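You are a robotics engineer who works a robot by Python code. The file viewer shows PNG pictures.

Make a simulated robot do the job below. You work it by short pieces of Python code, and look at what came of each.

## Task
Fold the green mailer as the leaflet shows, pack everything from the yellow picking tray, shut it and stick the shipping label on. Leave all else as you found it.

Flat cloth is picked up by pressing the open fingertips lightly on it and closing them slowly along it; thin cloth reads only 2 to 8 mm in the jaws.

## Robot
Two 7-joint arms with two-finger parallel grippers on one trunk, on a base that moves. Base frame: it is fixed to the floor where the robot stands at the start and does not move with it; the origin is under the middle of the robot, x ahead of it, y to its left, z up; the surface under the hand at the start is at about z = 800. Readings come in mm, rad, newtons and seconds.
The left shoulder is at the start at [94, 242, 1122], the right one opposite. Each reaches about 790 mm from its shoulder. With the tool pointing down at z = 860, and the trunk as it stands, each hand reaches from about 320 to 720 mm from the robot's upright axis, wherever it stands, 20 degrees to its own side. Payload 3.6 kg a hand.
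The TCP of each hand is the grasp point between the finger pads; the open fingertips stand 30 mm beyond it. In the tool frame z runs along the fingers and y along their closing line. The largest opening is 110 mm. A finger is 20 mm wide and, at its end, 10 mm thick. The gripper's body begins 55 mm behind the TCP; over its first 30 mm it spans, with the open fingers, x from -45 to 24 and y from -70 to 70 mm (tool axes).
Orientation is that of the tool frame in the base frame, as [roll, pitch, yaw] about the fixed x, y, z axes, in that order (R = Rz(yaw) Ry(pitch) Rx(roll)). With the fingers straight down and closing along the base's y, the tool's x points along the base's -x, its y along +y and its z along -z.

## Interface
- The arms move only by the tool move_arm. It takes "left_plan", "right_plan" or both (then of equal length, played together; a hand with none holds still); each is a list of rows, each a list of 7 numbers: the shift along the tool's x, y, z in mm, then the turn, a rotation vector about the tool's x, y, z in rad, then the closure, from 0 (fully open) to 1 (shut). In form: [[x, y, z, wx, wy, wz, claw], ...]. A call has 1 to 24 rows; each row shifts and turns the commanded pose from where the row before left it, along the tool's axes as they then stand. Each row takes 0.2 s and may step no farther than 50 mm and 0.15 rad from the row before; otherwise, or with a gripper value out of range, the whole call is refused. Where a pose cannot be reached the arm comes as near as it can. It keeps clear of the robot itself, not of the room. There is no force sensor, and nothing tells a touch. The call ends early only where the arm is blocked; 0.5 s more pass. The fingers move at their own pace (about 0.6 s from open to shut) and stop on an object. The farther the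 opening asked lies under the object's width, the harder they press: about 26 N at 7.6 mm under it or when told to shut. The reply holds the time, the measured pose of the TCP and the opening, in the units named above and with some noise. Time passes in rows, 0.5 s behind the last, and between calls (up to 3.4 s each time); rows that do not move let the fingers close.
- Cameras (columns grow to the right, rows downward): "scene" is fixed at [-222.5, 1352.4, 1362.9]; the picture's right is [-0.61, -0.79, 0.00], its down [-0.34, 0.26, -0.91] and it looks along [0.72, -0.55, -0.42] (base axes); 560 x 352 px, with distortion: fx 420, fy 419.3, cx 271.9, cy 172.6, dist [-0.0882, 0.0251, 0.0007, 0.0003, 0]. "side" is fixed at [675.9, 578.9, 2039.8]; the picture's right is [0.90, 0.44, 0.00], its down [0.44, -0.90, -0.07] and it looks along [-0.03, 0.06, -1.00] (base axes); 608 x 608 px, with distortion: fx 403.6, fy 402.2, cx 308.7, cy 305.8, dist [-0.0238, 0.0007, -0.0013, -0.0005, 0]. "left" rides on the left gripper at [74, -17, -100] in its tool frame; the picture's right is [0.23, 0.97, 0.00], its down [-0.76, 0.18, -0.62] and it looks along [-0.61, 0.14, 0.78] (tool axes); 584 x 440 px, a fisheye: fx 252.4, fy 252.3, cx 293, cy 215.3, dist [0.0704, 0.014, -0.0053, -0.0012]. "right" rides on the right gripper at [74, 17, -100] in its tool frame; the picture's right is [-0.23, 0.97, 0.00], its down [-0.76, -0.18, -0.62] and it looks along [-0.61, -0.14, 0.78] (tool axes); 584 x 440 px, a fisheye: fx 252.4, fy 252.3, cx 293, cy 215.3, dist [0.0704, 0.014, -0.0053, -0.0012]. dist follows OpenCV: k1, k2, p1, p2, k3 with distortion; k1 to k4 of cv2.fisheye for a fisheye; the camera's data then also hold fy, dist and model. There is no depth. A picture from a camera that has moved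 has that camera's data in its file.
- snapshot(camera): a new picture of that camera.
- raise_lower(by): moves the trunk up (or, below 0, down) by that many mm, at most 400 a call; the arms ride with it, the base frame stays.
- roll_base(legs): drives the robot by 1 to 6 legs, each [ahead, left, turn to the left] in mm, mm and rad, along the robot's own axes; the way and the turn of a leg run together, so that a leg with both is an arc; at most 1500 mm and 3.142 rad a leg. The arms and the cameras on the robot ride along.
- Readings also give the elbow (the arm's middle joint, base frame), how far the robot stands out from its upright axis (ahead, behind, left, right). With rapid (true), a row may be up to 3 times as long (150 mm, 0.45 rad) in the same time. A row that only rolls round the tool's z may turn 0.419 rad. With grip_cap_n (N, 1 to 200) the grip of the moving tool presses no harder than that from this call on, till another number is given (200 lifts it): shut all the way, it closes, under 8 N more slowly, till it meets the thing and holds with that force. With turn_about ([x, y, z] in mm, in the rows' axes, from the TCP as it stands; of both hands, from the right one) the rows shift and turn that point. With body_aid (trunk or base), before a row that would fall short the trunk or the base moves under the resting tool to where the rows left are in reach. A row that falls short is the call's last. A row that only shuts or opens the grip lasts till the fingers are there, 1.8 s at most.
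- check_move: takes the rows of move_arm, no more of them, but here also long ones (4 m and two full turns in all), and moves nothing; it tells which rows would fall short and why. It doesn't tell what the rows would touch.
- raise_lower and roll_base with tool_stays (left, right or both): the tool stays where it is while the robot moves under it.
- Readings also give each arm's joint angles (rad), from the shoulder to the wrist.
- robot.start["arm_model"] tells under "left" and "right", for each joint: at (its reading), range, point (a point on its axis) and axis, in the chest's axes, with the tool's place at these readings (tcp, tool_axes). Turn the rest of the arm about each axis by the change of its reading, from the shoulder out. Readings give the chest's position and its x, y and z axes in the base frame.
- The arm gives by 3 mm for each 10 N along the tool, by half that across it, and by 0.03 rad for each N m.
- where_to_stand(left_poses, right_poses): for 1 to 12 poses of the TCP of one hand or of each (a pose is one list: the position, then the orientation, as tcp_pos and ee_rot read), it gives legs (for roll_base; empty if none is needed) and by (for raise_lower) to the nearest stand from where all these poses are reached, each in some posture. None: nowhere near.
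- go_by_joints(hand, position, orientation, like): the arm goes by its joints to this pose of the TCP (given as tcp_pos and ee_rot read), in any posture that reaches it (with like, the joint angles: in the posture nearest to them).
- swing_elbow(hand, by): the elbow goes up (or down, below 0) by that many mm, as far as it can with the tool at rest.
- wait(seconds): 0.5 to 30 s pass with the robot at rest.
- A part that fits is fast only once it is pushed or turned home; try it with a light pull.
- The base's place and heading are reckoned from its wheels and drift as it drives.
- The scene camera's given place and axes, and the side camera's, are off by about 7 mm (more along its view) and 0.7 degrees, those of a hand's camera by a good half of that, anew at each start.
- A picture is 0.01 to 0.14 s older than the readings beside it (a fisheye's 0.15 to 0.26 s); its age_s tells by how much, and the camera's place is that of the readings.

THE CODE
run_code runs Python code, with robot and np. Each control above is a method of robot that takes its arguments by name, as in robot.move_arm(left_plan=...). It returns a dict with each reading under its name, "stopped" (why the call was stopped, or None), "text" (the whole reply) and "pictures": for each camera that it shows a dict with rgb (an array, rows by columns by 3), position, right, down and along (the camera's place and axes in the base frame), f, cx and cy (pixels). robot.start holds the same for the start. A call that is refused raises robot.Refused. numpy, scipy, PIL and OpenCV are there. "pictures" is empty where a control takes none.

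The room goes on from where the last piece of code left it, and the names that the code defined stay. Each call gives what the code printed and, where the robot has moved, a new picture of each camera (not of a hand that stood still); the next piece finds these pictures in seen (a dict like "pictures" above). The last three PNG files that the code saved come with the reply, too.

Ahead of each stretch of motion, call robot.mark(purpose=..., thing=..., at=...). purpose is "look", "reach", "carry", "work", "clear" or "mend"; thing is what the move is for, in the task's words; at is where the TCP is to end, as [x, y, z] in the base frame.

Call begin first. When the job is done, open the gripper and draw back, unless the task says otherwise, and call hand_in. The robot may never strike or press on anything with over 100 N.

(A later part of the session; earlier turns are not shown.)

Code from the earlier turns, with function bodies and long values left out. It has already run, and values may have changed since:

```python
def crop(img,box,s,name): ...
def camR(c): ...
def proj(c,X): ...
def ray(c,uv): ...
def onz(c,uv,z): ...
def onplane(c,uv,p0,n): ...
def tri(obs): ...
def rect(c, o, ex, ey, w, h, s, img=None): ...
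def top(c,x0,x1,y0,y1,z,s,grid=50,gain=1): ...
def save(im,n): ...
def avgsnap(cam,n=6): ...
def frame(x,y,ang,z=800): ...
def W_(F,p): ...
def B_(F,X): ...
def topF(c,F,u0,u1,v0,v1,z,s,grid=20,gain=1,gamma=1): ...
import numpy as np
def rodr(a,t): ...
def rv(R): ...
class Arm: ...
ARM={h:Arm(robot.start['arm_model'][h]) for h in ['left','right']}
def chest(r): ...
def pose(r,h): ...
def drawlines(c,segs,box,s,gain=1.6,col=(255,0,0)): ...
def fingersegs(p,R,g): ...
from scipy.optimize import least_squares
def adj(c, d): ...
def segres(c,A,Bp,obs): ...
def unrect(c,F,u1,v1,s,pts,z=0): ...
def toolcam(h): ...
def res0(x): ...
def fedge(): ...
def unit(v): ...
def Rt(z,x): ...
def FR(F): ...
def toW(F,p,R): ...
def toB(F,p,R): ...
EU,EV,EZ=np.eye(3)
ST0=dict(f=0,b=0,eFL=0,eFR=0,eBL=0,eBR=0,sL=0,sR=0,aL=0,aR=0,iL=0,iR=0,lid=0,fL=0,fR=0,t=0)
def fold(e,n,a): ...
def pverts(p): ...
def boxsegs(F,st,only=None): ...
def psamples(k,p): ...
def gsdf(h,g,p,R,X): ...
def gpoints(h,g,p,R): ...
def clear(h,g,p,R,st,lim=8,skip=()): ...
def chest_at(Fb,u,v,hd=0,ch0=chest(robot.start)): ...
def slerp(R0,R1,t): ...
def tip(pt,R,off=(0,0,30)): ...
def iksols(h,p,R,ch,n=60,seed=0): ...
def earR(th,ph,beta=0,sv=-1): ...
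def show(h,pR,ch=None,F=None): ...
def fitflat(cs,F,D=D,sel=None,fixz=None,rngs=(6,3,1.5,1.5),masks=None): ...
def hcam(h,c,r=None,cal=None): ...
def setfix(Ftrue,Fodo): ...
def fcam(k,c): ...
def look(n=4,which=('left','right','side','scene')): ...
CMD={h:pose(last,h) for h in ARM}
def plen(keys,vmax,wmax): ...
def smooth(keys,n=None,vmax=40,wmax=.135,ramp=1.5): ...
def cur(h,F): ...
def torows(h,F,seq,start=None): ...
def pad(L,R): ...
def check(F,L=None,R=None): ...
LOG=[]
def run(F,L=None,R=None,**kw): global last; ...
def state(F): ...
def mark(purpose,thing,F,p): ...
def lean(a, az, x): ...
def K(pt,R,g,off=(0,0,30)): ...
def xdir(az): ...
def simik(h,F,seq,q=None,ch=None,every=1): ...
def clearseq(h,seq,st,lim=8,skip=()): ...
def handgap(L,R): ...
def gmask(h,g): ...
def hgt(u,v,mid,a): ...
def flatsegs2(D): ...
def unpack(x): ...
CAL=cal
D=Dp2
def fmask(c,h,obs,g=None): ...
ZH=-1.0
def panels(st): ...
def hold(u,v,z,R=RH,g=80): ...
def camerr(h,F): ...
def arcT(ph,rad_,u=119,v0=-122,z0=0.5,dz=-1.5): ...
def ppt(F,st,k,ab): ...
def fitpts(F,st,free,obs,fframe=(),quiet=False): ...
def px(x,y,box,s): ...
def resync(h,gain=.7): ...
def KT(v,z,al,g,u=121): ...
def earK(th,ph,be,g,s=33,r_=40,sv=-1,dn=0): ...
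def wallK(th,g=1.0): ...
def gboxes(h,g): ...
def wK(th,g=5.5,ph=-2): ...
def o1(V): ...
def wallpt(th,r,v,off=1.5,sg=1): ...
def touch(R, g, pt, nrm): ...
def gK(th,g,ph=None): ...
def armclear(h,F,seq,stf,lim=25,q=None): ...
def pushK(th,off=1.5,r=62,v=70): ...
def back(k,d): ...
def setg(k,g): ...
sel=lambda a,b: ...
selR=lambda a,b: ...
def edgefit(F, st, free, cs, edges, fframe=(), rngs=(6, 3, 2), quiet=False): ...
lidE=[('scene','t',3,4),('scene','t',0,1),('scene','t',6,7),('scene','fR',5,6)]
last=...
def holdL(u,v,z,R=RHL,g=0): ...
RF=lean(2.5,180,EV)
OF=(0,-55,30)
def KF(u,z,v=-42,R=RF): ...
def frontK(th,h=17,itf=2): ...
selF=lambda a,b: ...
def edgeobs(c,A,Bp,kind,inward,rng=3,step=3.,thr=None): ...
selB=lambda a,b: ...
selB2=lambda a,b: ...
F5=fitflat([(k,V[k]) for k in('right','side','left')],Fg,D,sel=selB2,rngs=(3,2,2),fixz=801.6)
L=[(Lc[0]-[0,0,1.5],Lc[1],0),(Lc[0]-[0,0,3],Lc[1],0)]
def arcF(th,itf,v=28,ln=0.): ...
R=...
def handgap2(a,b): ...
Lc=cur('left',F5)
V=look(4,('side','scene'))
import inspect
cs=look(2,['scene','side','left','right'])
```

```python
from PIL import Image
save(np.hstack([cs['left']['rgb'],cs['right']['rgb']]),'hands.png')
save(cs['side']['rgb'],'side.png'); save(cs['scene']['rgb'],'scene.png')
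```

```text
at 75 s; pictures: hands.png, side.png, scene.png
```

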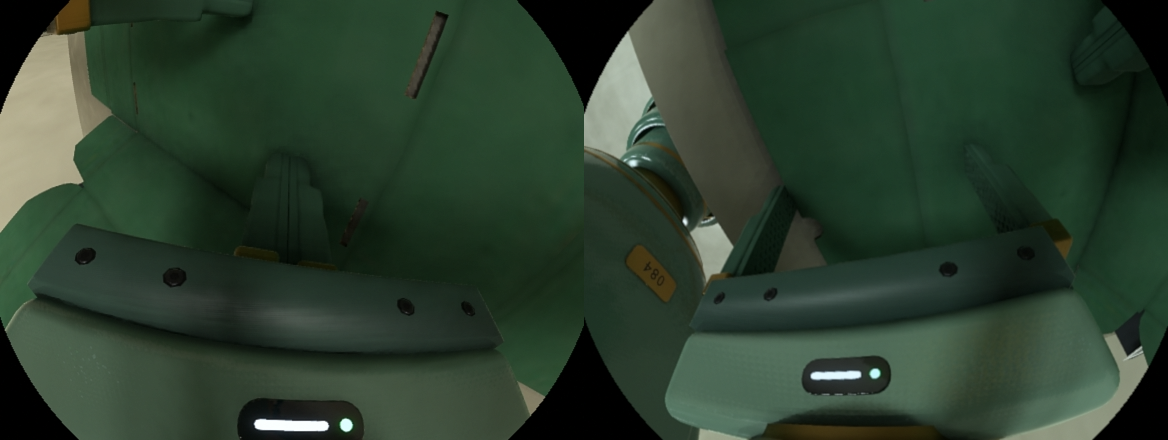

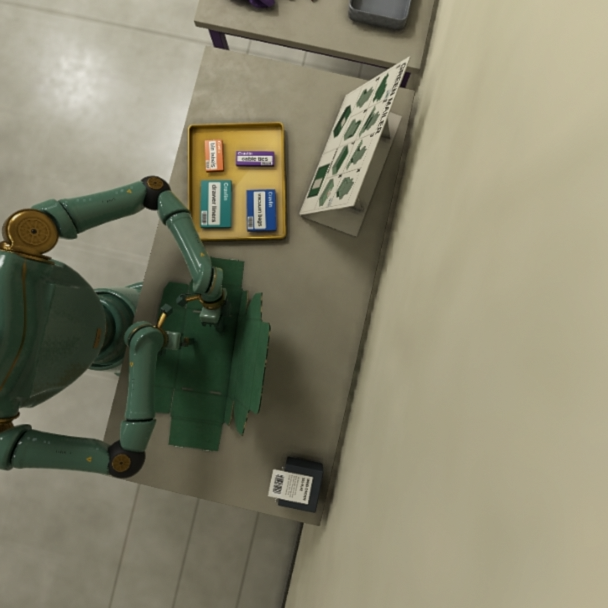

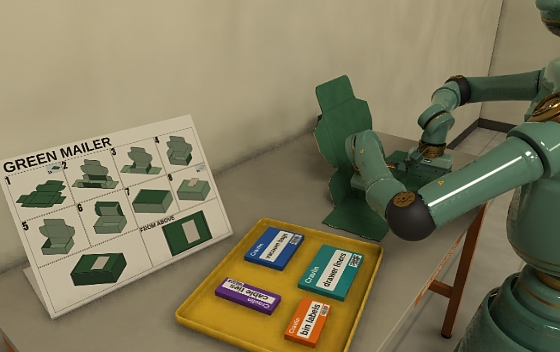

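```python
state(F5); print(cur('left',F5),cur('right',F5)); print(ZH,ST0,RF,OF)
print({k:v for k,v in last.items() if k not in('pictures','text')})
```

```text
left tip [34.5 74.   4.2] err [1.1 0.5 6.3] [-0.4 -0.5  0.4] gap 0.0 q [ 1.03  0.73 -1.02  1.81  1.76 -1.36  1.28] elb [-164.  422.  163.]
right tip [-104.9   27.5   10.4] err [-3.6 -0.5  1.5] [-0.1  0.4  0.4] gap 110.0 q [ 1.56  0.1  -1.66  1.84 -2.39  1.84 -0.47] elb [ -95. -258.  253.]
t 75.2 chest [31.8, 273.2, 1126.7]
(array([31.81, 90.85, 22.32]), array([[-1.  ,  0.03,  0.04],
       [-0.  ,  0.82, -0.57],
       [-0.05, -0.57, -0.82]]), 0) (array([-101.05,   28.  ,   38.9 ]), array([[ 0.,  1.,  0.],
       [ 1.,  0.,  0.],
       [ 0.,  0., -1.]]), 110)
-1.0 {'f': 0, 'b': 0, 'eFL': 0, 'eFR': 0, 'eBL': 0, 'eBR': 0, 'sL': 0, 'sR': 0, 'aL': 0, 'aR': 0, 'iL': 0, 'iR': 0, 'lid': 0, 'fL': 0, 'fR': 0, 't': 0} [[ 0.    1.    0.04]
 [ 1.    0.   -0.  ]
 [-0.    0.04 -1.  ]] (0, -55, 30)
{'stopped': None, 'time_s': 75.2, 'left_tcp_pos': [418.8, 494.3, 830.2], 'left_ee_rot': [-2.525, 0.059, -2.806], 'left_finger_gap': 0.0, 'left_joint angles': [1.035, 0.731, -1.021, 1.806, 1.763, -1.363, 1.285], 'left_elbow': [127.0, 745.0, 964.7], 'right_tcp_pos': [308.8, 389.9, 842.0], 'right_ee_rot': [-3.134, 0.002, 1.902], 'right_finger_gap': 110.0, 'right_joint angles': [1.557, 0.103, -1.662, 1.841, -2.388, 1.841, -0.469], 'right_elbow': [409.6, 122.4, 1054.3], "left joints allow a turn about the tool's z of": [4.363, -1.745], "right joints allow a turn about the tool's z of": [3.84, -2.793], 'trunk travel left (down, up)': [-240.0, 523.0], 'robot x, y, heading': [-35.9, 256.3, 0.257], 'stands out': [544.0, 291.0, 508.0, 308.0], 'chest position': [31.8, 273.2, 1126.7], 'chest axes': [[0.9456, 0.2523, -0.2051], [-0.2578, 0.9662,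 0.0], [0.1982, 0.0529, 0.9787]]}
at 75 s; pictures: none, as the robot has not moved
```

```python
ths=[11,15,20,26,33,40,47,52,55]
seq=[arcF(t,np.interp(t,[8,30,55],[4.8,5.2,7]),ln=2.5+min(4,0.15*(t-8))) for t in ths]
Lh=[cur('left',F5)]*len(seq)
hg=handgap(Lh,seq); print(hg)
q=simik('right',F5,seq,every=4)
if min(hg)>-8:
    mark('work','front wall of the green mailer',F5,seq[-1][0])
    run(F5,R=seq)
```

```text
[-6, -3, -1, 2, 6, 12, 19, 19, 19]
0 [ 1.6   0.1  -1.69  1.83 -2.33  1.8  -0.45] 0.0 [ -94. -260.  262.]
4 [ 1.72  0.09 -1.72  1.77 -2.12  1.72 -0.48] 0.0 [ -89. -258.  298.]
8 [ 1.8   0.09 -1.74  1.7  -2.01  1.68 -0.54] 0.0 [ -88. -255.  322.]
left tip [34.7 74.3  5.4] err [1.3 0.8 7.5] [-0.6 -0.5  0.4] gap 0.0 q [ 1.03  0.73 -1.02  1.81  1.76 -1.36  1.28] elb [-165.  423.  164.]
right tip [-69.9  28.2  56.2] err [-0.9  0.2  1.4] [0.1 0.2 0.2] gap 109.7 q [ 1.66  0.1  -1.59  1.7  -2.23  1.9  -0.64] elb [ -91. -256.  284.]
t 77.2 chest [32.2, 273.5, 1126.7]
at 77 s; pictures: scene, right, side
```

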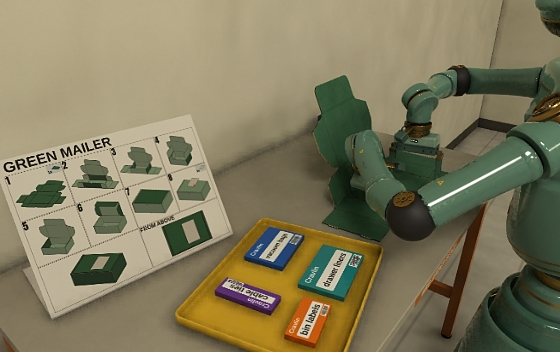

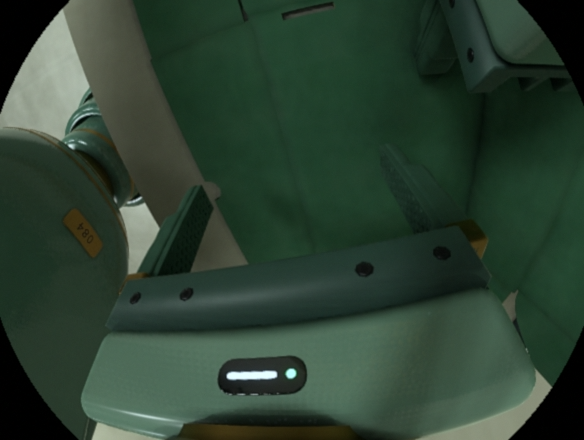

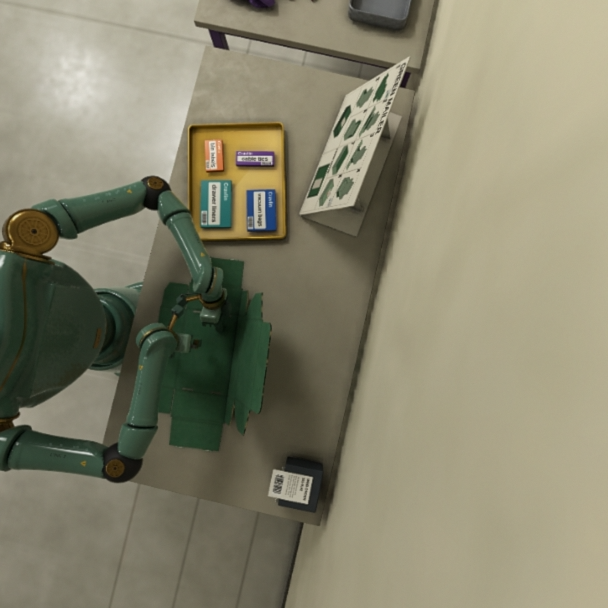

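```python
cs=look(3)
st=dict(f=52,b=65)
ims=[drawlines(cs[k],boxsegs(F5,st,['base','f','eFL','eFR']),(0,0,584,440),1.5,2.0) for k in('right','left')]
save(np.hstack(ims),'a.png')
save(drawlines(cs['side'],boxsegs(F5,st),(130,240,300,470),4,1.8),'b.png')
```

```text
at 77 s; pictures: a.png, b.png
```

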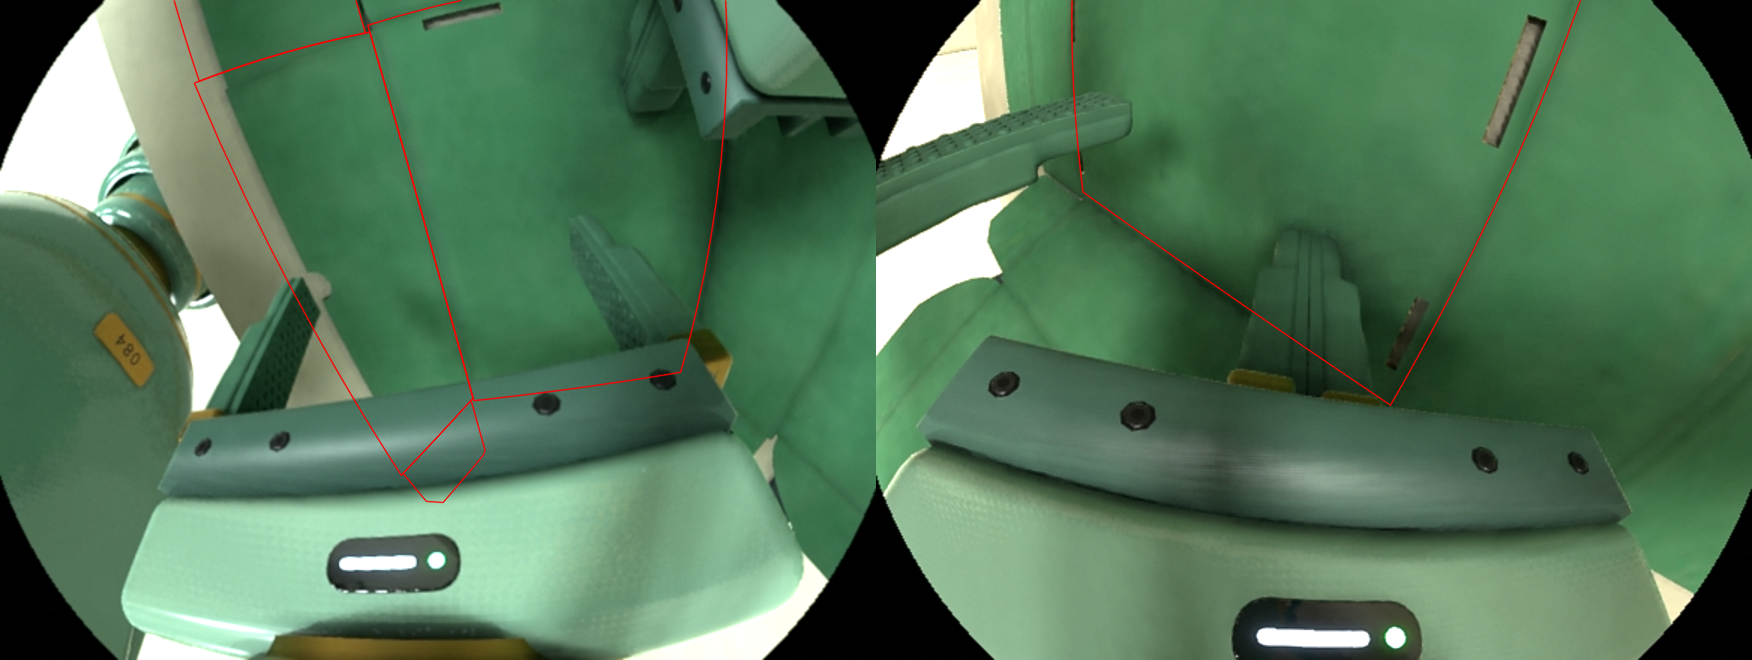

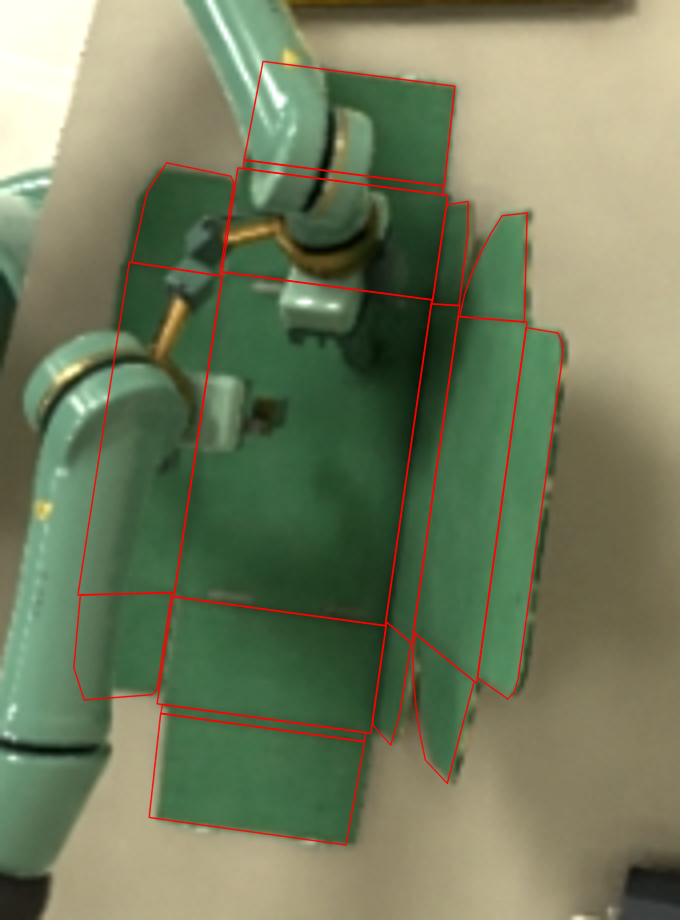

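```python
c=cs['right']
ims=[]
im=None
for a,col in ((0,(255,0,0)),(10,(255,255,0)),(20,(0,0,255))):
    sg=boxsegs(F5,dict(f=a,b=65),['f','eFL','eFR'])
    ims.append(drawlines(c,sg,(60,0,340,300),2.4,2.0,col))
save(np.hstack(ims),'a.png')
print(lidE)
```

```text
[('scene', 't', 3, 4), ('scene', 't', 0, 1), ('scene', 't', 6, 7), ('scene', 'fR', 5, 6)]
at 77 s; pictures: none, as the robot has not moved
```

```python
_n=[100]
def shot(im):
    _n[0]+=1; save(np.ascontiguousarray(im),f'p{_n[0]}.png')
shot(np.hstack(ims))
```

```text
at 77 s; pictures: none, as the robot has not moved
```

```python
shot(np.hstack(ims[:2])); shot(ims[2])
```

```text
at 77 s; pictures: p102.png, p103.png
```

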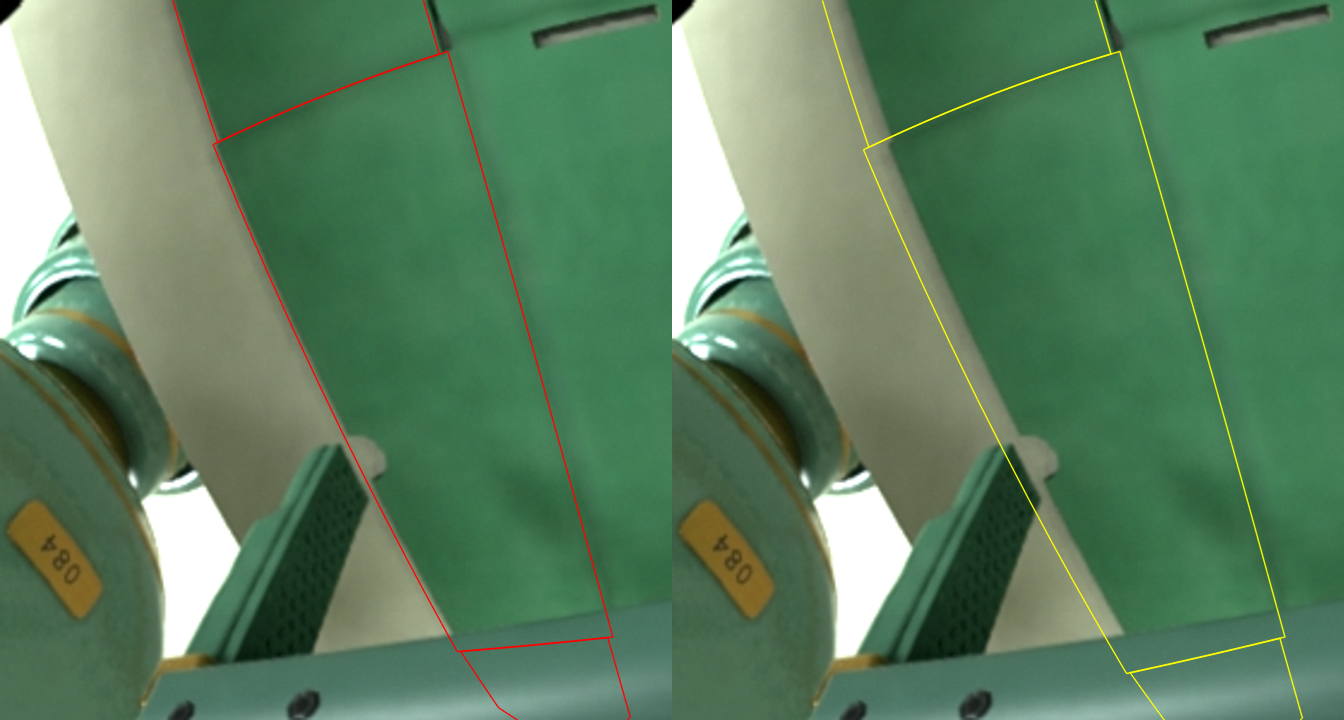

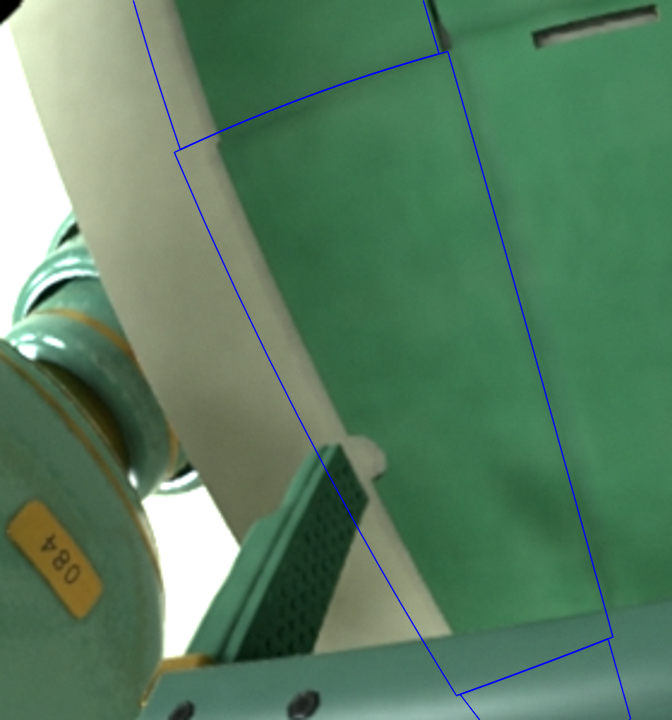

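```python
cs=look(6,['left','right'])
F6=fitflat([('right',cs['right'])],F5,sel=selF,fixz=801.6); print(B_(F5,F6['o']),F6['ang']-F5['ang'])
F6b=fitflat([('left',cs['left']),('right',cs['right'])],F5,sel=selF,fixz=801.6); print(B_(F5,F6b['o']),F6b['ang']-F5['ang'])
F6c=fitflat([('left',cs['left'])],F5,sel=selF,fixz=801.6); print(B_(F5,F6c['o']),F6c['ang']-F5['ang'])
for i in range(4):
    print(camerr('left',F5).round(1),camerr('right',F5).round(1))
shot(drawlines(cs['right'],boxsegs(F6,dict(b=65)),(0,0,584,440),2.5,2.0))
for c_,r_ in LOG[-6:]:
    print(r_['time_s'],[(h,(toB(F5,*pose(r_,h))[0]-toB(F5,*c_[h])[0]).round(1),(toB(F5,*c_[h])[0]+toB(F5,*c_[h])[1]@np.array(OF if h=='right' else (0,0,30))).round(1)) for h in ARM])
```

```text
Traceback (most recent call last):
  File "code68", line 2, in <module>
    F6=fitflat([('right',cs['right'])],F5,sel=selF,fixz=801.6); print(B_(F5,F6['o']),F6['ang']-F5['ang'])
  File "code13", line 6, in fitflat
    x=np.array([*F['o'][:2],F['ang'],F['o'][2]]); S=flatsegs(D)
                                                    ~~~~~~~~^^^
  File "code16", line 27, in flatsegs2
    add((-D['Ut0'],128),(-D['Ut1'],172),-1); add((D['Ut0'],128),(D['Ut1'],172),1)
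          ~^^^^^^^
KeyError: 'Ut0'
at 77 s; pictures: none, as the robot has not moved
```

```python
print(D)
F6=fitflat([('right',cs['right'])],F5,D,sel=selF,fixz=801.6); print(B_(F5,F6['o']),F6['ang']-F5['ang'])
F6b=fitflat([('left',cs['left']),('right',cs['right'])],F5,D,sel=selF,fixz=801.6); print(B_(F5,F6b['o']),F6b['ang']-F5['ang'])
F6c=fitflat([('left',cs['left'])],F5,D,sel=selF,fixz=801.6); print(B_(F5,F6c['o']),F6c['ang']-F5['ang'])
for i in range(4):
    print(camerr('left',F5).round(1),camerr('right',F5).round(1))
shot(drawlines(cs['right'],boxsegs(F6,dict(b=65)),(0,0,584,440),2.5,2.0))
for c_,r_ in LOG[-8:]:
    print(r_['time_s'],[(h,(toB(F5,*pose(r_,h))[0]-toB(F5,*c_[h])[0]).round(1),(toB(F5,*c_[h])[0]+toB(F5,*c_[h])[1]@np.array(OF if h=='right' else (0,0,30))).round(1)) for h in ARM])
```

```text
{'A': np.float64(82.0), 'Uf': np.float64(161.54547101199356), 'Vw': np.float64(122.02886294309317), 'Vs': np.float64(125.19436669574326), 'Ve': np.float64(199.15592208792876), 'Vo': np.float64(206.64883843454567), 'Vi': np.float64(291.84267933627285), 'Ai0': np.float64(77.99631415318547), 'Ai1': np.float64(75.52882371024401), 'Ub': np.float64(161.32782037902942), 'Vl': np.float64(113.95501351057858), 'Vf': np.float64(185.2998457115683), 'Ul': np.float64(320.880600562906), 'Ut': np.float64(396.4261829361115), 'Vt': np.float64(109.0), 'Uh': np.float64(81.16768141267318), 'Uk': np.float64(311.26600236607857), 'Uk2': np.float64(291.50102030049663), 'Ut0': np.float64(159.20890021930904), 'Ut1': np.float64(156.11358879106774), 'Uc0': np.float64(153.31075290483753), 'Uc1': np.float64(145.29471330719497), 'Vo2': np.float64(213.51073419277515)}
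fit [419.54 397.79  19.1  801.6 ] n 61 med 0.18
[ 2.78 -0.36  0.  ] 0.48494088741711394
fit [419.67 397.08  18.99 801.6 ] n 83 med 0.3
[ 2.67 -1.07 -0.  ] 0.3766427577999707
fit [505.64 427.01  19.36 801.6 ] n 31 med 0.2
[93.69 -0.15  0.  ] 0.7394378806399651
[0.3 2.  5.5] [0.9 1.  1.5]
[0.3 2.  5.5] [0.9 1.  1.5]
[0.3 2.  5.5] [0.9 1.  1.5]
[0.3 2.  5.5] [0.9 1.  1.5]
51.2 [('left', array([-0.6, -0.3,  1.8]), array([92.2, 56.5, 52.5])), ('right', array([0.1, 0.3, 1.2]), array([  29.3, -156.3,    2.5]))]
54.6 [('left', array([ 6.6,  0.6, 25.8]), array([48.4, 59.9, 10.7])), ('right', array([ 1.2,  0.4, -0.6]), array([   6.5, -207.2,   24.5]))]
56.6 [('left', array([1.8, 0.5, 0.1]), array([56.1, 59.7, 37.9])), ('right', array([-0.7, -3. ,  0. ]), array([   4.1, -159. ,    2.8]))]
61.1 [('left', array([ 0.4, -0.3, -1.4]), array([ 11.2, 214.7,  69.7])), ('right', array([-0.7, -0.4,  0.6]), array([  42.7, -155.9,   67.5]))]
69.5 [('left', array([-0.6,  1.4,  4.1]), array([33.1, 73.7,  2.1])), ('right', array([-0.8,  0.8, -0.3]), array([-166.2,  -38.4,   10. ]))]
72.2 [('left', array([1. , 0.6, 3.8]), array([33.1, 73.7,  0.7])), ('right', array([ 1.2, -0.5, -1.3]), array([-152.7,  -38.5,   31.5]))]
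75.2 [('left', array([1.1, 0.5, 6.3]), array([33.1, 73.7, -2.3])), ('right', array([-3.6, -0.5,  1.5]), array([-156. ,   28. ,    8.9]))]
77.2 [('left', array([1.3, 0.8, 7.5]), array([33.1, 73.7, -2.3])), ('right', array([-0.9,  0.2,  1.4]), array([-123.8,   28. ,   58.6]))]
at 77 s; pictures: p104.png
```

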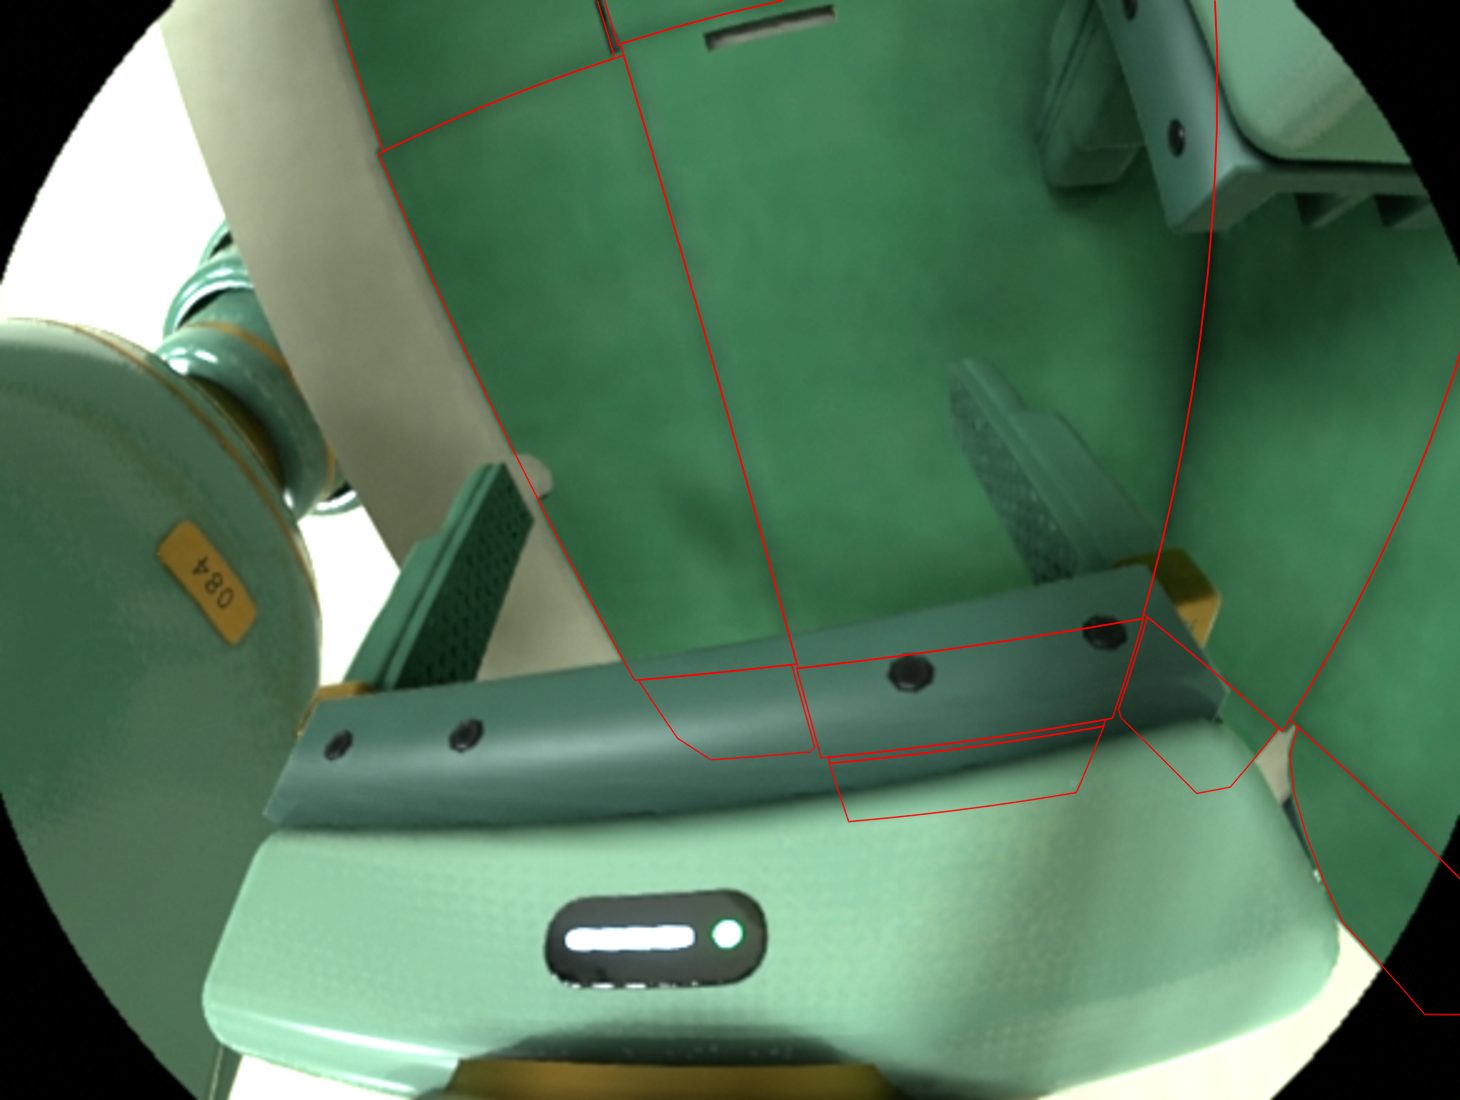

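```python
F6=frame(419.55,397.6,19.07,801.6)
CMD['right']=(CMD['right'][0]+FR(F6)@np.array([0,.4,1.4]),CMD['right'][1])
V=25; e0=-161.5
k0=cur('right',F6)
app=smooth([k0,KF(e0-5,22,V),KF(e0-4,3,V)],n=4,ramp=1)+[KF(e0-3.5,-3.0,V)]*2+[KF(e0+4,-3.0,V)]*2
arc=[arcF(t,i,V,ln=l) for t,i,l in ((10,4.4,1),(26,4.6,2.5),(43,4.6,2.5),(57,4.4,2.5),(62,4.2,2.5))]
out=[arcF(62,-5,V-3,2.5),arcF(58,-13,V-18,2),arcF(50,-16,V-42,1),arcF(44,-17,-36,0),arcF(42,-17,-42,0)]
seq=app+arc+out
hg=handgap([cur('left',F6)]*len(seq),seq); print(hg)
check(F6,R=seq)
if min(hg)>-9:
    mark('mend','front wall of the green mailer',F6,seq[-1][0])
    run(F6,R=seq)
    cs=look(3,['right'])
    shot(np.hstack([drawlines(cs['right'],boxsegs(F6,dict(f=a,b=65),['base','f','eFL','eFR']),(0,0,584,440),1.5,2.0) for a in (0,22)]))
```

```text
[22, 13, 3, 0, 0, 0, -7, -7, -1, 9, 23, 28, 25, 31, 47, 65, 77, 81]
right 18 rows, max step 27.6 0.051
every row is in reach
left tip [32.8 74.3  4.2] err [1.5 0.5 6.3] [-0.5 -0.6  0.4] gap 0.0 q [ 1.03  0.73 -1.02  1.81  1.76 -1.36  1.28] elb [-165.  424.  164.]
right tip [-100.1  -42.4   65.6] err [-1.  -0.5 -0.4] [0.2 0.2 0.3] gap 109.7 q [ 1.7   0.34 -1.61  2.08 -2.31  1.88 -0.5 ] elb [-107. -330.  295.]
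t 81.2 chest [32.9, 272.9, 1126.7]
at 81 s; pictures: scene, right, side, p105.png
```

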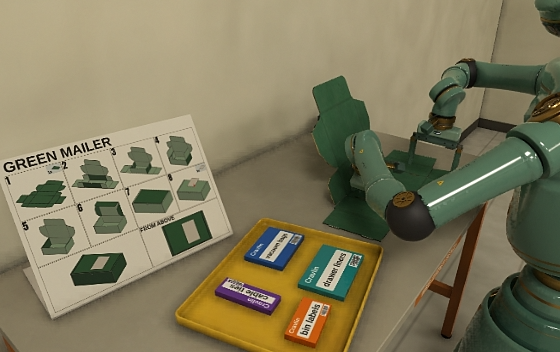

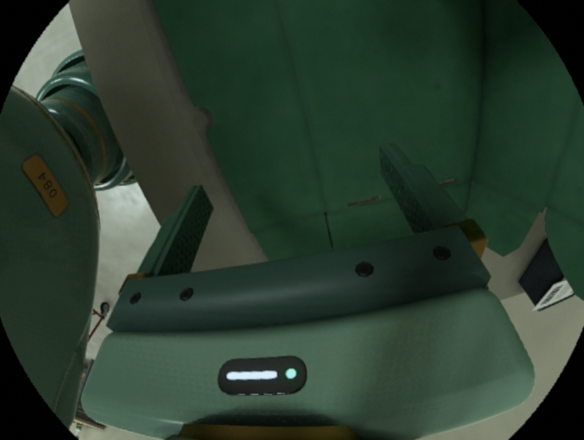

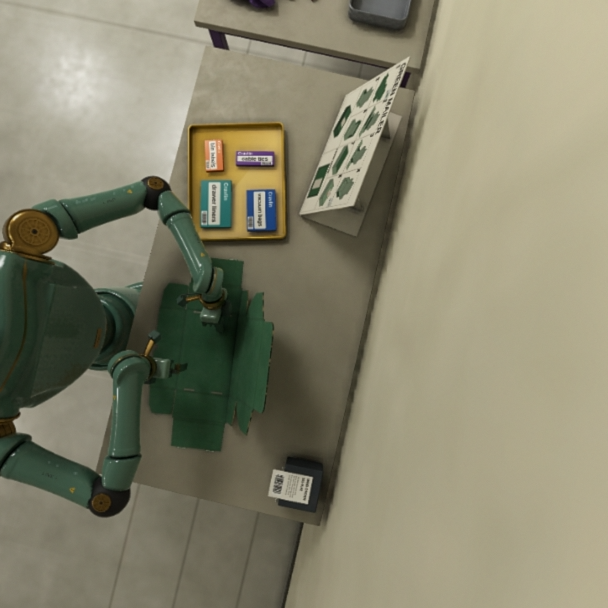

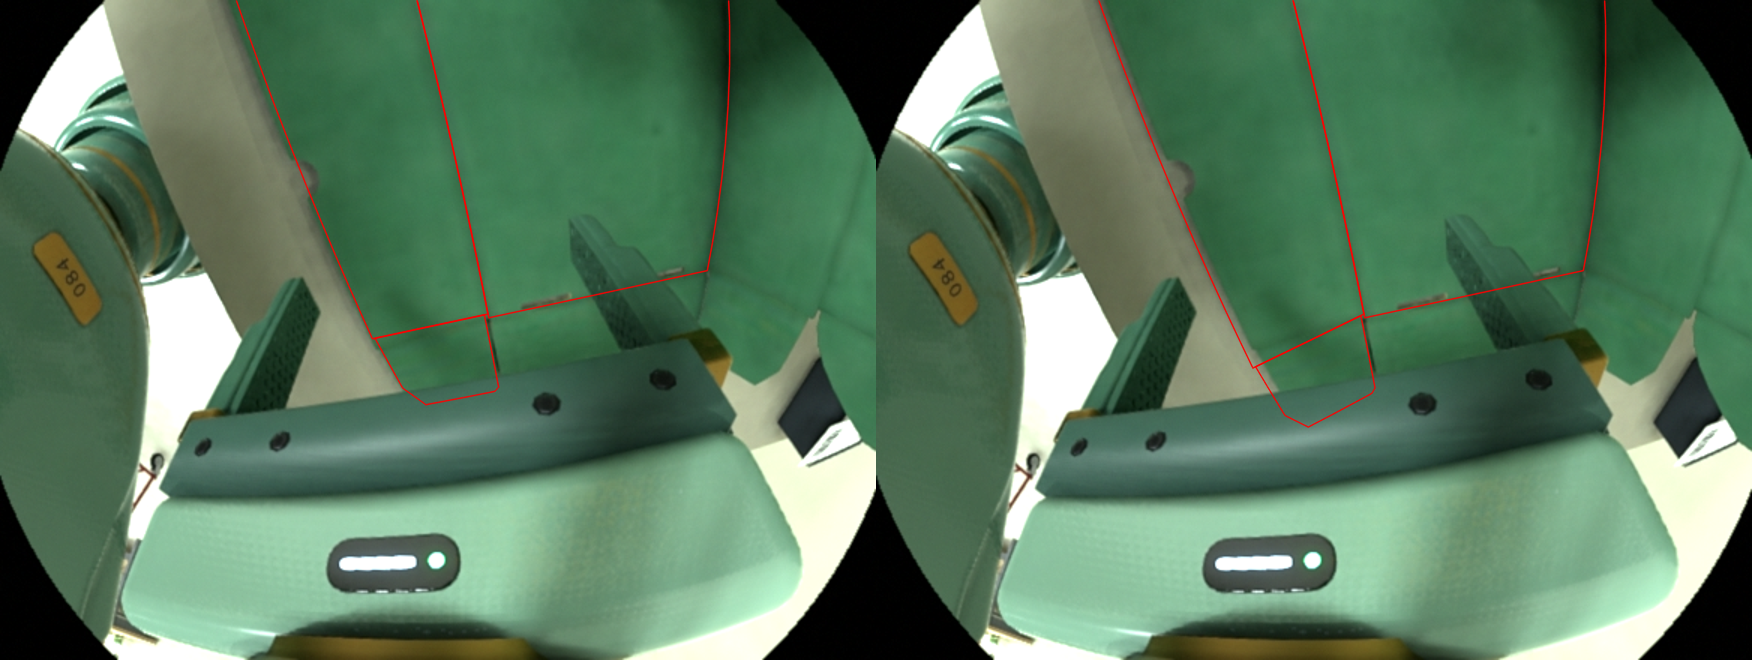

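```python
cs=look(8,['right','left','side'])
selM=lambda a,b: -83<a[0]<83 and -83<b[0]<83
F7=fitflat([('left',cs['left']),('right',cs['right'])],F6,D,sel=selM,fixz=801.6,rngs=(4,2,1.5)); print(B_(F6,F7['o']),F7['ang']-F6['ang'])
fE=[('right','f',(80.2,-118),(80.2,-14)),('right','f',(80.2,14),(80.2,118))]
for f0 in (6,12):
    Fx,s=edgefit(F7,dict(f=f0,b=65),['f'],cs,fE)
shot(drawlines(cs['right'],boxsegs(F7,s),(60,0,584,330),3.4,2.0))
shot(drawlines(cs['left'],boxsegs(F7,s),(0,0,584,330),3,2.0))
shot(drawlines(cs['side'],boxsegs(F7,s),(130,240,300,470),4,1.8))
```

```text
fit [416.95 404.61  19.91 801.6 ] n 37 med 0.05
[-0.16  7.48  0.  ] 0.8414557585680953
{'f': 5.2} [0. 0. 0.] 19.91 n 23 med 0.09
{'f': 5.2} [0. 0. 0.] 19.91 n 23 med 0.08
at 81 s; pictures: p106.png, p107.png, p108.png
```

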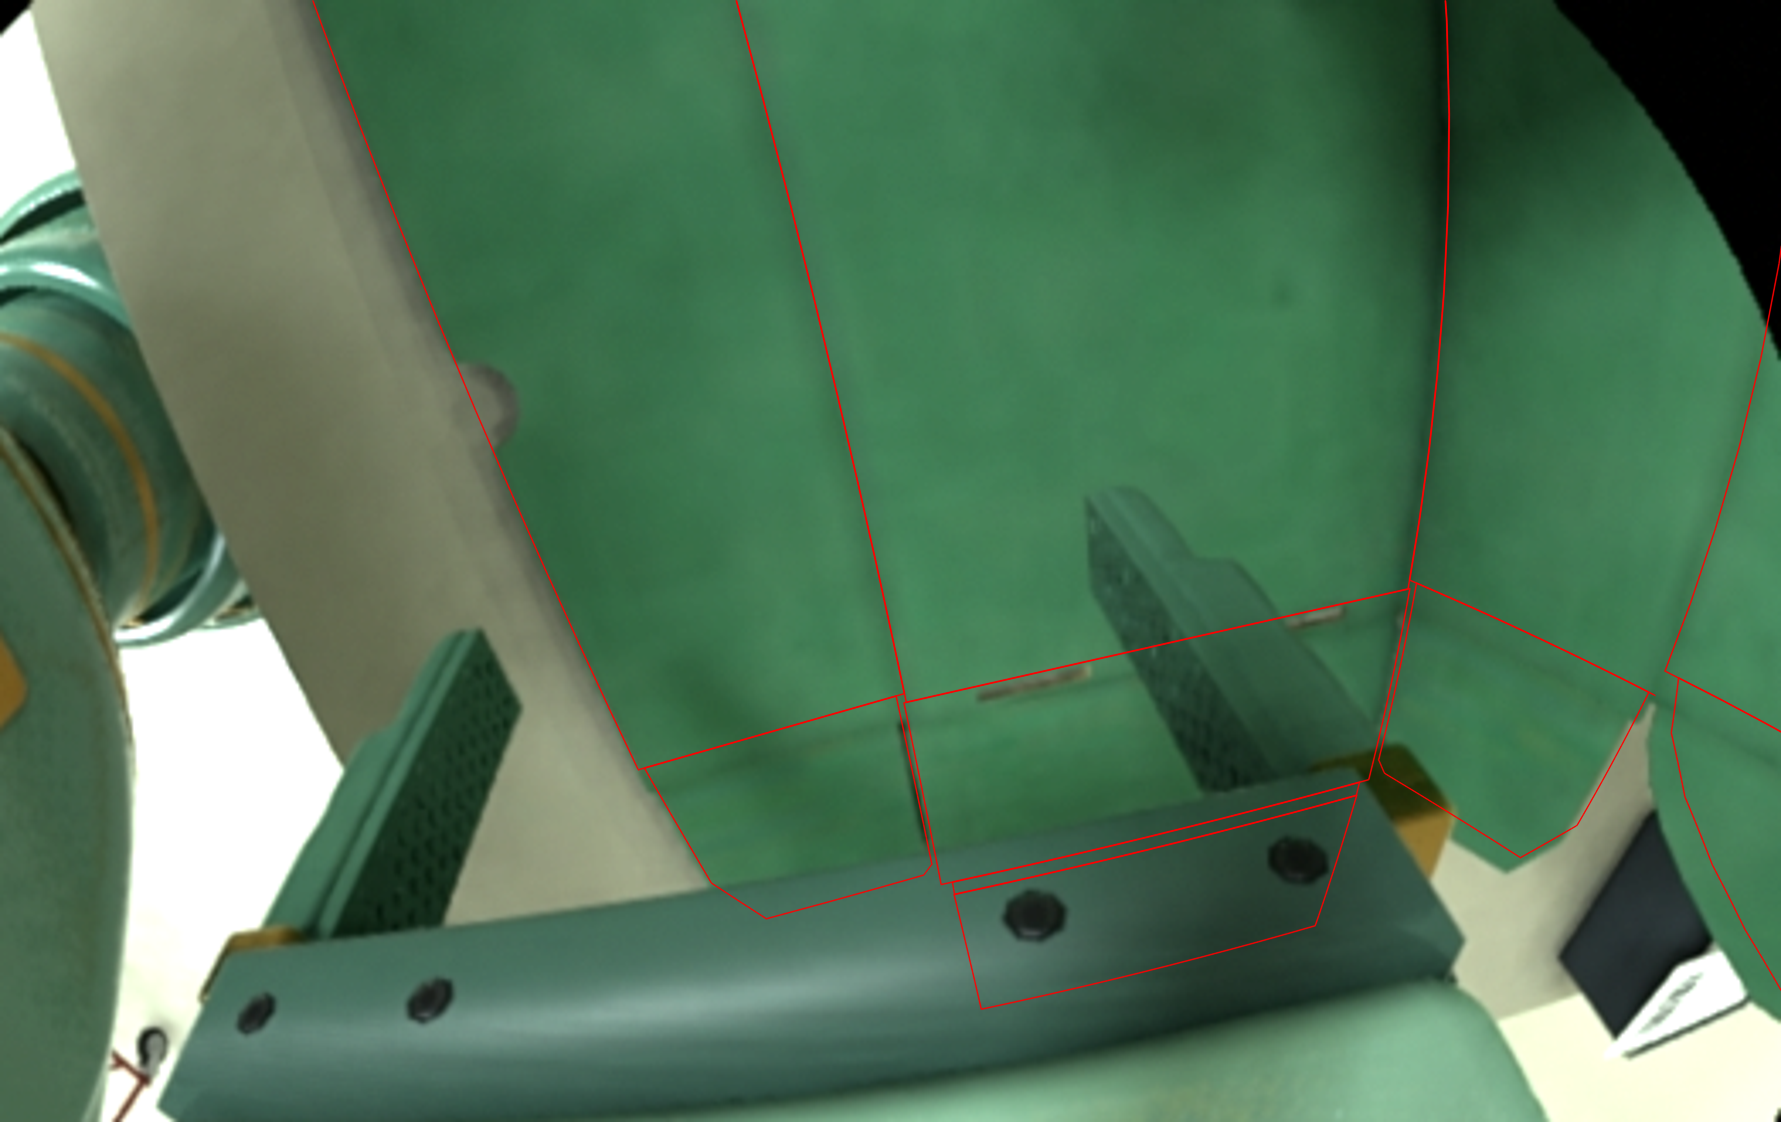

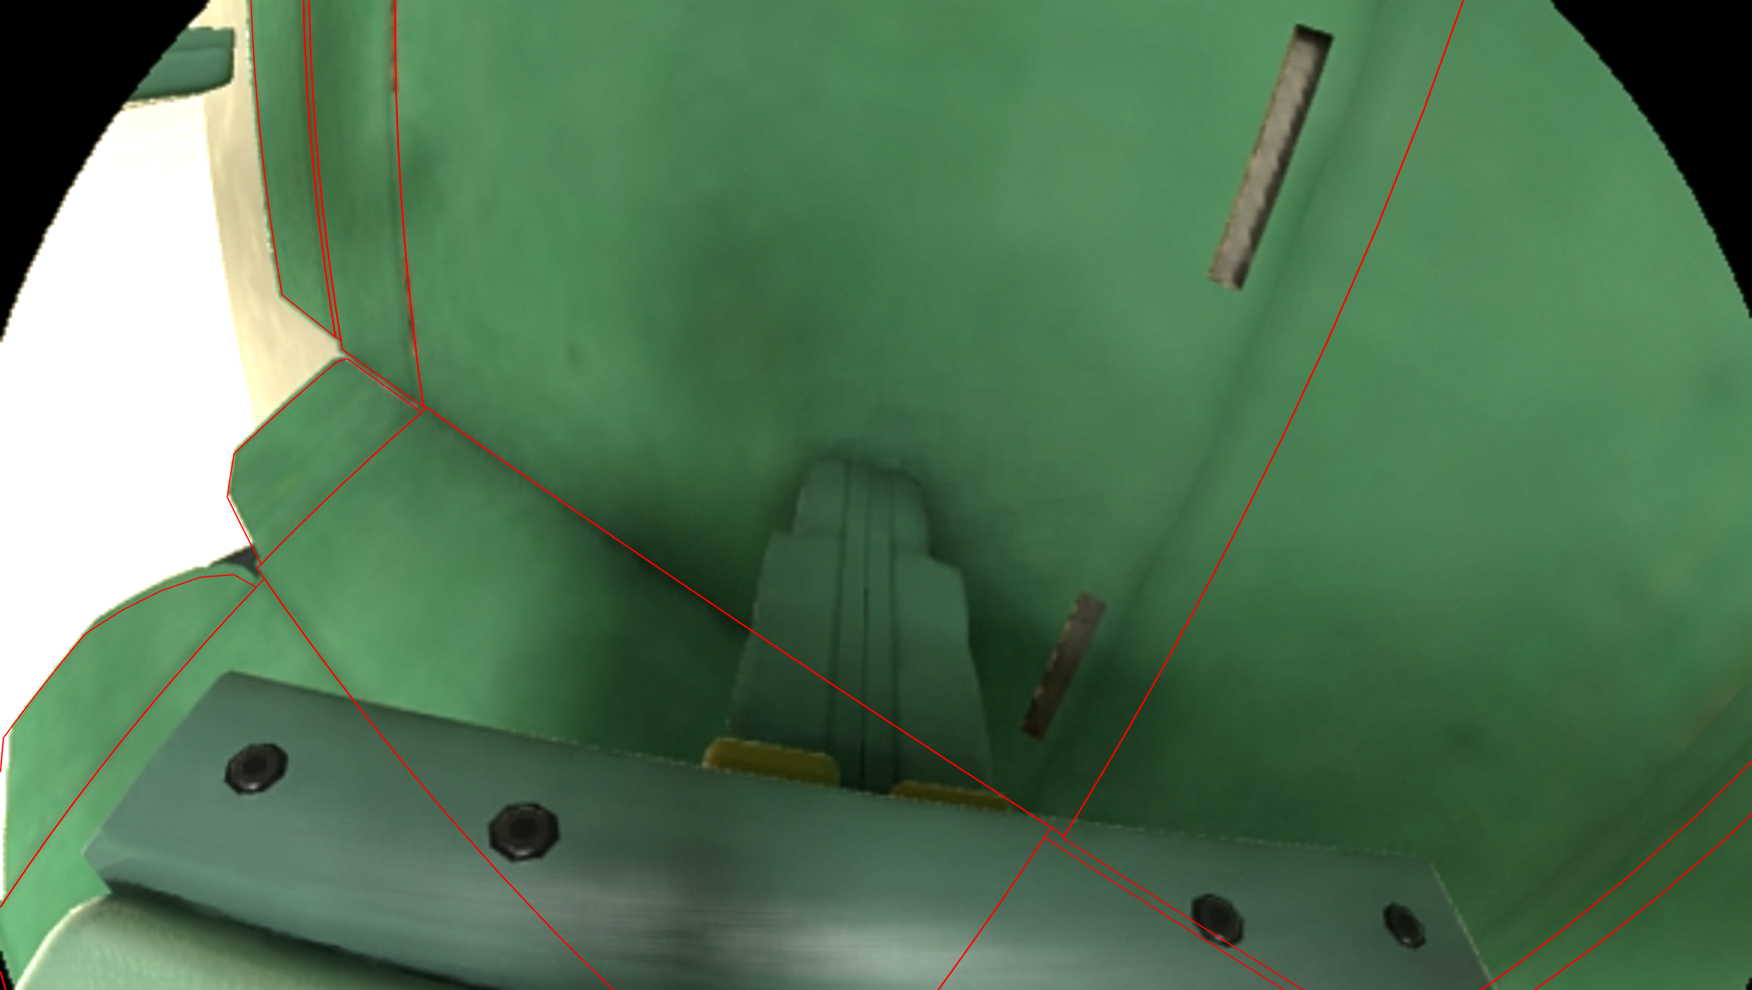

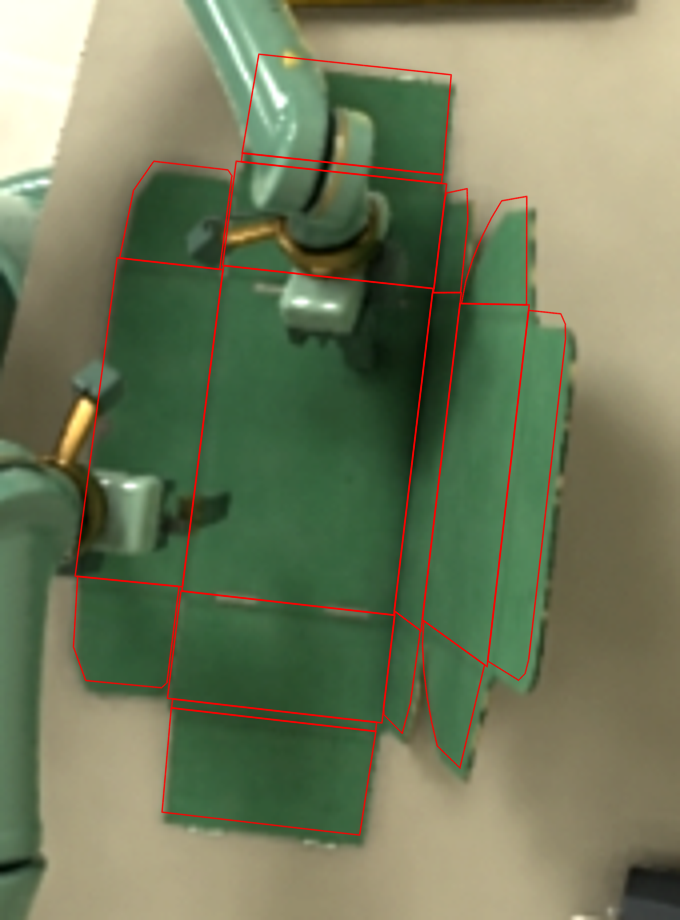

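```python
def ccam(h,n=8,P=None):
    c=avgsnap(h,n); p,R=P or CMD[h]; t=adj(toolcam(h),CAL[h]); c2=dict(c); c2['position']=p+R@t['position']
    for k in ('right','down','along'): c2[k]=R@t[k]
    return c2
print(camerr('right',F6).round(1))
cr=ccam('right')
o=W_(F6,[0.5,-0.5,0]); F7=frame(o[0],o[1],19.85,801.6)
F7=fitflat([('right',cr)],F7,D,sel=selM,fixz=801.6,rngs=(3,2,1.5)); print(B_(F6,F7['o']),F7['ang']-F6['ang'])
Fx,s=edgefit(F7,dict(f=5,b=65),['f'],{'right':cr},fE)
shot(drawlines(cr,boxsegs(F7,s),(60,0,584,330),3.4,2.0))
sc=look(6,['scene'])['scene']
shot(drawlines(sc,boxsegs(F7,s),(300,60,500,260),5,1.6))
```

```text
[ 0.2 -1.8 -0.9]
fit [517.95 120.53  19.54 801.6 ] n 1 med 0.0
[   2.48 -294.02    0.  ] 0.47149019438633033
Traceback (most recent call last):
  File "code72", line 9, in <module>
    Fx,s=edgefit(F7,dict(f=5,b=65),['f'],{'right':cr},fE)
         ~~~~~~~^^^^^^^^^^^^^^^^^^^^^^^^^^^^^^^^^^^^^^^^^
  File "code51", line 15, in edgefit
    r=least_squares(f,x,loss='cauchy'); x=r.x
  File "code51", line 14, in f
    Fx,s=mk(x); return np.concatenate([segres(c,ppt(Fx,s,k,a),ppt(Fx,s,k,b_),ob)/.5 for c,k,a,b_,ob in O])
                       ~~~~~~~~~~~~~~^^^^^^^^^^^^^^^^^^^^^^^^^^^^^^^^^^^^^^^^^^^^^^^^^^^^^^^^^^^^^^^^^^^^^
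ValueError: need at least one array to concatenate
at 81 s; pictures: none, as the robot has not moved
```

```python
def gfit(F,st,free,cs,edges=(),pts=(),fprior=(3,3,1.,.01),rngs=(4,2.5,1.5),quiet=False,sprior=15):
    # edges: (cam,panel,a,b,kind 1=colour edge 0=crease); pts: (cam,panel,ab,uv); frame offsets du,dv,dyaw,dz with priors
    x0=np.array([st.get(k,0) for k in free]+[0,0,0,0],float); n=len(free); x=x0.copy()
    def mk(x):
        s=dict(st); s.update(zip(free,x)); o=W_(F,[x[n],x[n+1],x[n+3]]); return frame(o[0],o[1],F['ang']+x[n+2],o[2]),s
    for rng in (rngs if edges else (0,)):
        Fx,s=mk(x); O=[]
        for ck,k,a,b_,kind in edges:
            A,Bp=ppt(Fx,s,k,a),ppt(Fx,s,k,b_); cen=W_(Fx,pverts(panels(s)[k]).mean(0)); inw=cen-A; d=unit(Bp-A); inw=unit(inw-d*(inw@d))
            ob=fmask(cs[ck],ck,edgeobs(cs[ck],A+(Bp-A)*.06,A+(Bp-A)*.94,kind,inw,rng=rng,thr=6 if kind else 1.5))
            if len(ob): O.append((cs[ck],k,a,b_,ob))
        def f(x):
            Fx,s=mk(x)
            return np.concatenate([segres(c,ppt(Fx,s,k,a),ppt(Fx,s,k,b_),ob)/.7 for c,k,a,b_,ob in O]+[(proj(cs[ck],ppt(Fx,s,k,ab))-uv)/.5 for ck,k,ab,uv in pts]+[(x-x0)/np.r_[[sprior]*n,fprior]*.5])
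        r=least_squares(f,x,loss='soft_l1'); x=r.x
    Fx,s=mk(x)
    if not quiet: print({k:round(float(s[k]),1) for k in free},'dF',x[n:].round(2),'n',[len(o[4]) for o in O],'med',np.median(np.abs(r.fun*.7)).round(2),'ptres',(r.fun[len(r.fun)-n-4-2*len(pts):len(r.fun)-n-4]*.5).round(1))
    return Fx,s
o=W_(F6,[0.5,-0.5,0]); F7=frame(o[0],o[1],19.85,801.6)
E=[('right','f',(80.2,-118),(80.2,-14),1),('right','f',(80.2,14),(80.2,118),1),('right','base',(-81.3,-120),(-81.3,100),0),('right','base',(81.3,-120),(81.3,60),0),('right','base',(-80,-125.2),(80,-125.2),0),('right','f',(3,-122),(78,-122),0),('right','eBR',2,3,1),('right','eBR',3,4,1),('right','eBR',4,5,1),('right','eFR',4,5,1)]
F7,s=gfit(F7,dict(f=5,b=65),['f','b','eBR'],{'right':cr},E); print(B_(F6,F7['o']),F7['ang'])
shot(drawlines(cr,boxsegs(F7,s),(60,0,584,330),3.4,2.0))
sc=look(6,['scene'])['scene']
shot(drawlines(sc,boxsegs(F7,s),(300,60,500,260),5,1.6))
```

```text
{'f': 2.7, 'b': 68.3, 'eBR': -4.3} dF [-0.3  -2.56 -0.23 -0.  ] n [15, 11, 21, 23, 4, 7, 1, 3, 7, 4] med 0.1 ptres []
[ 0.24 -3.06 -0.  ] 19.616662886228998
at 81 s; pictures: p109.png, p110.png
```

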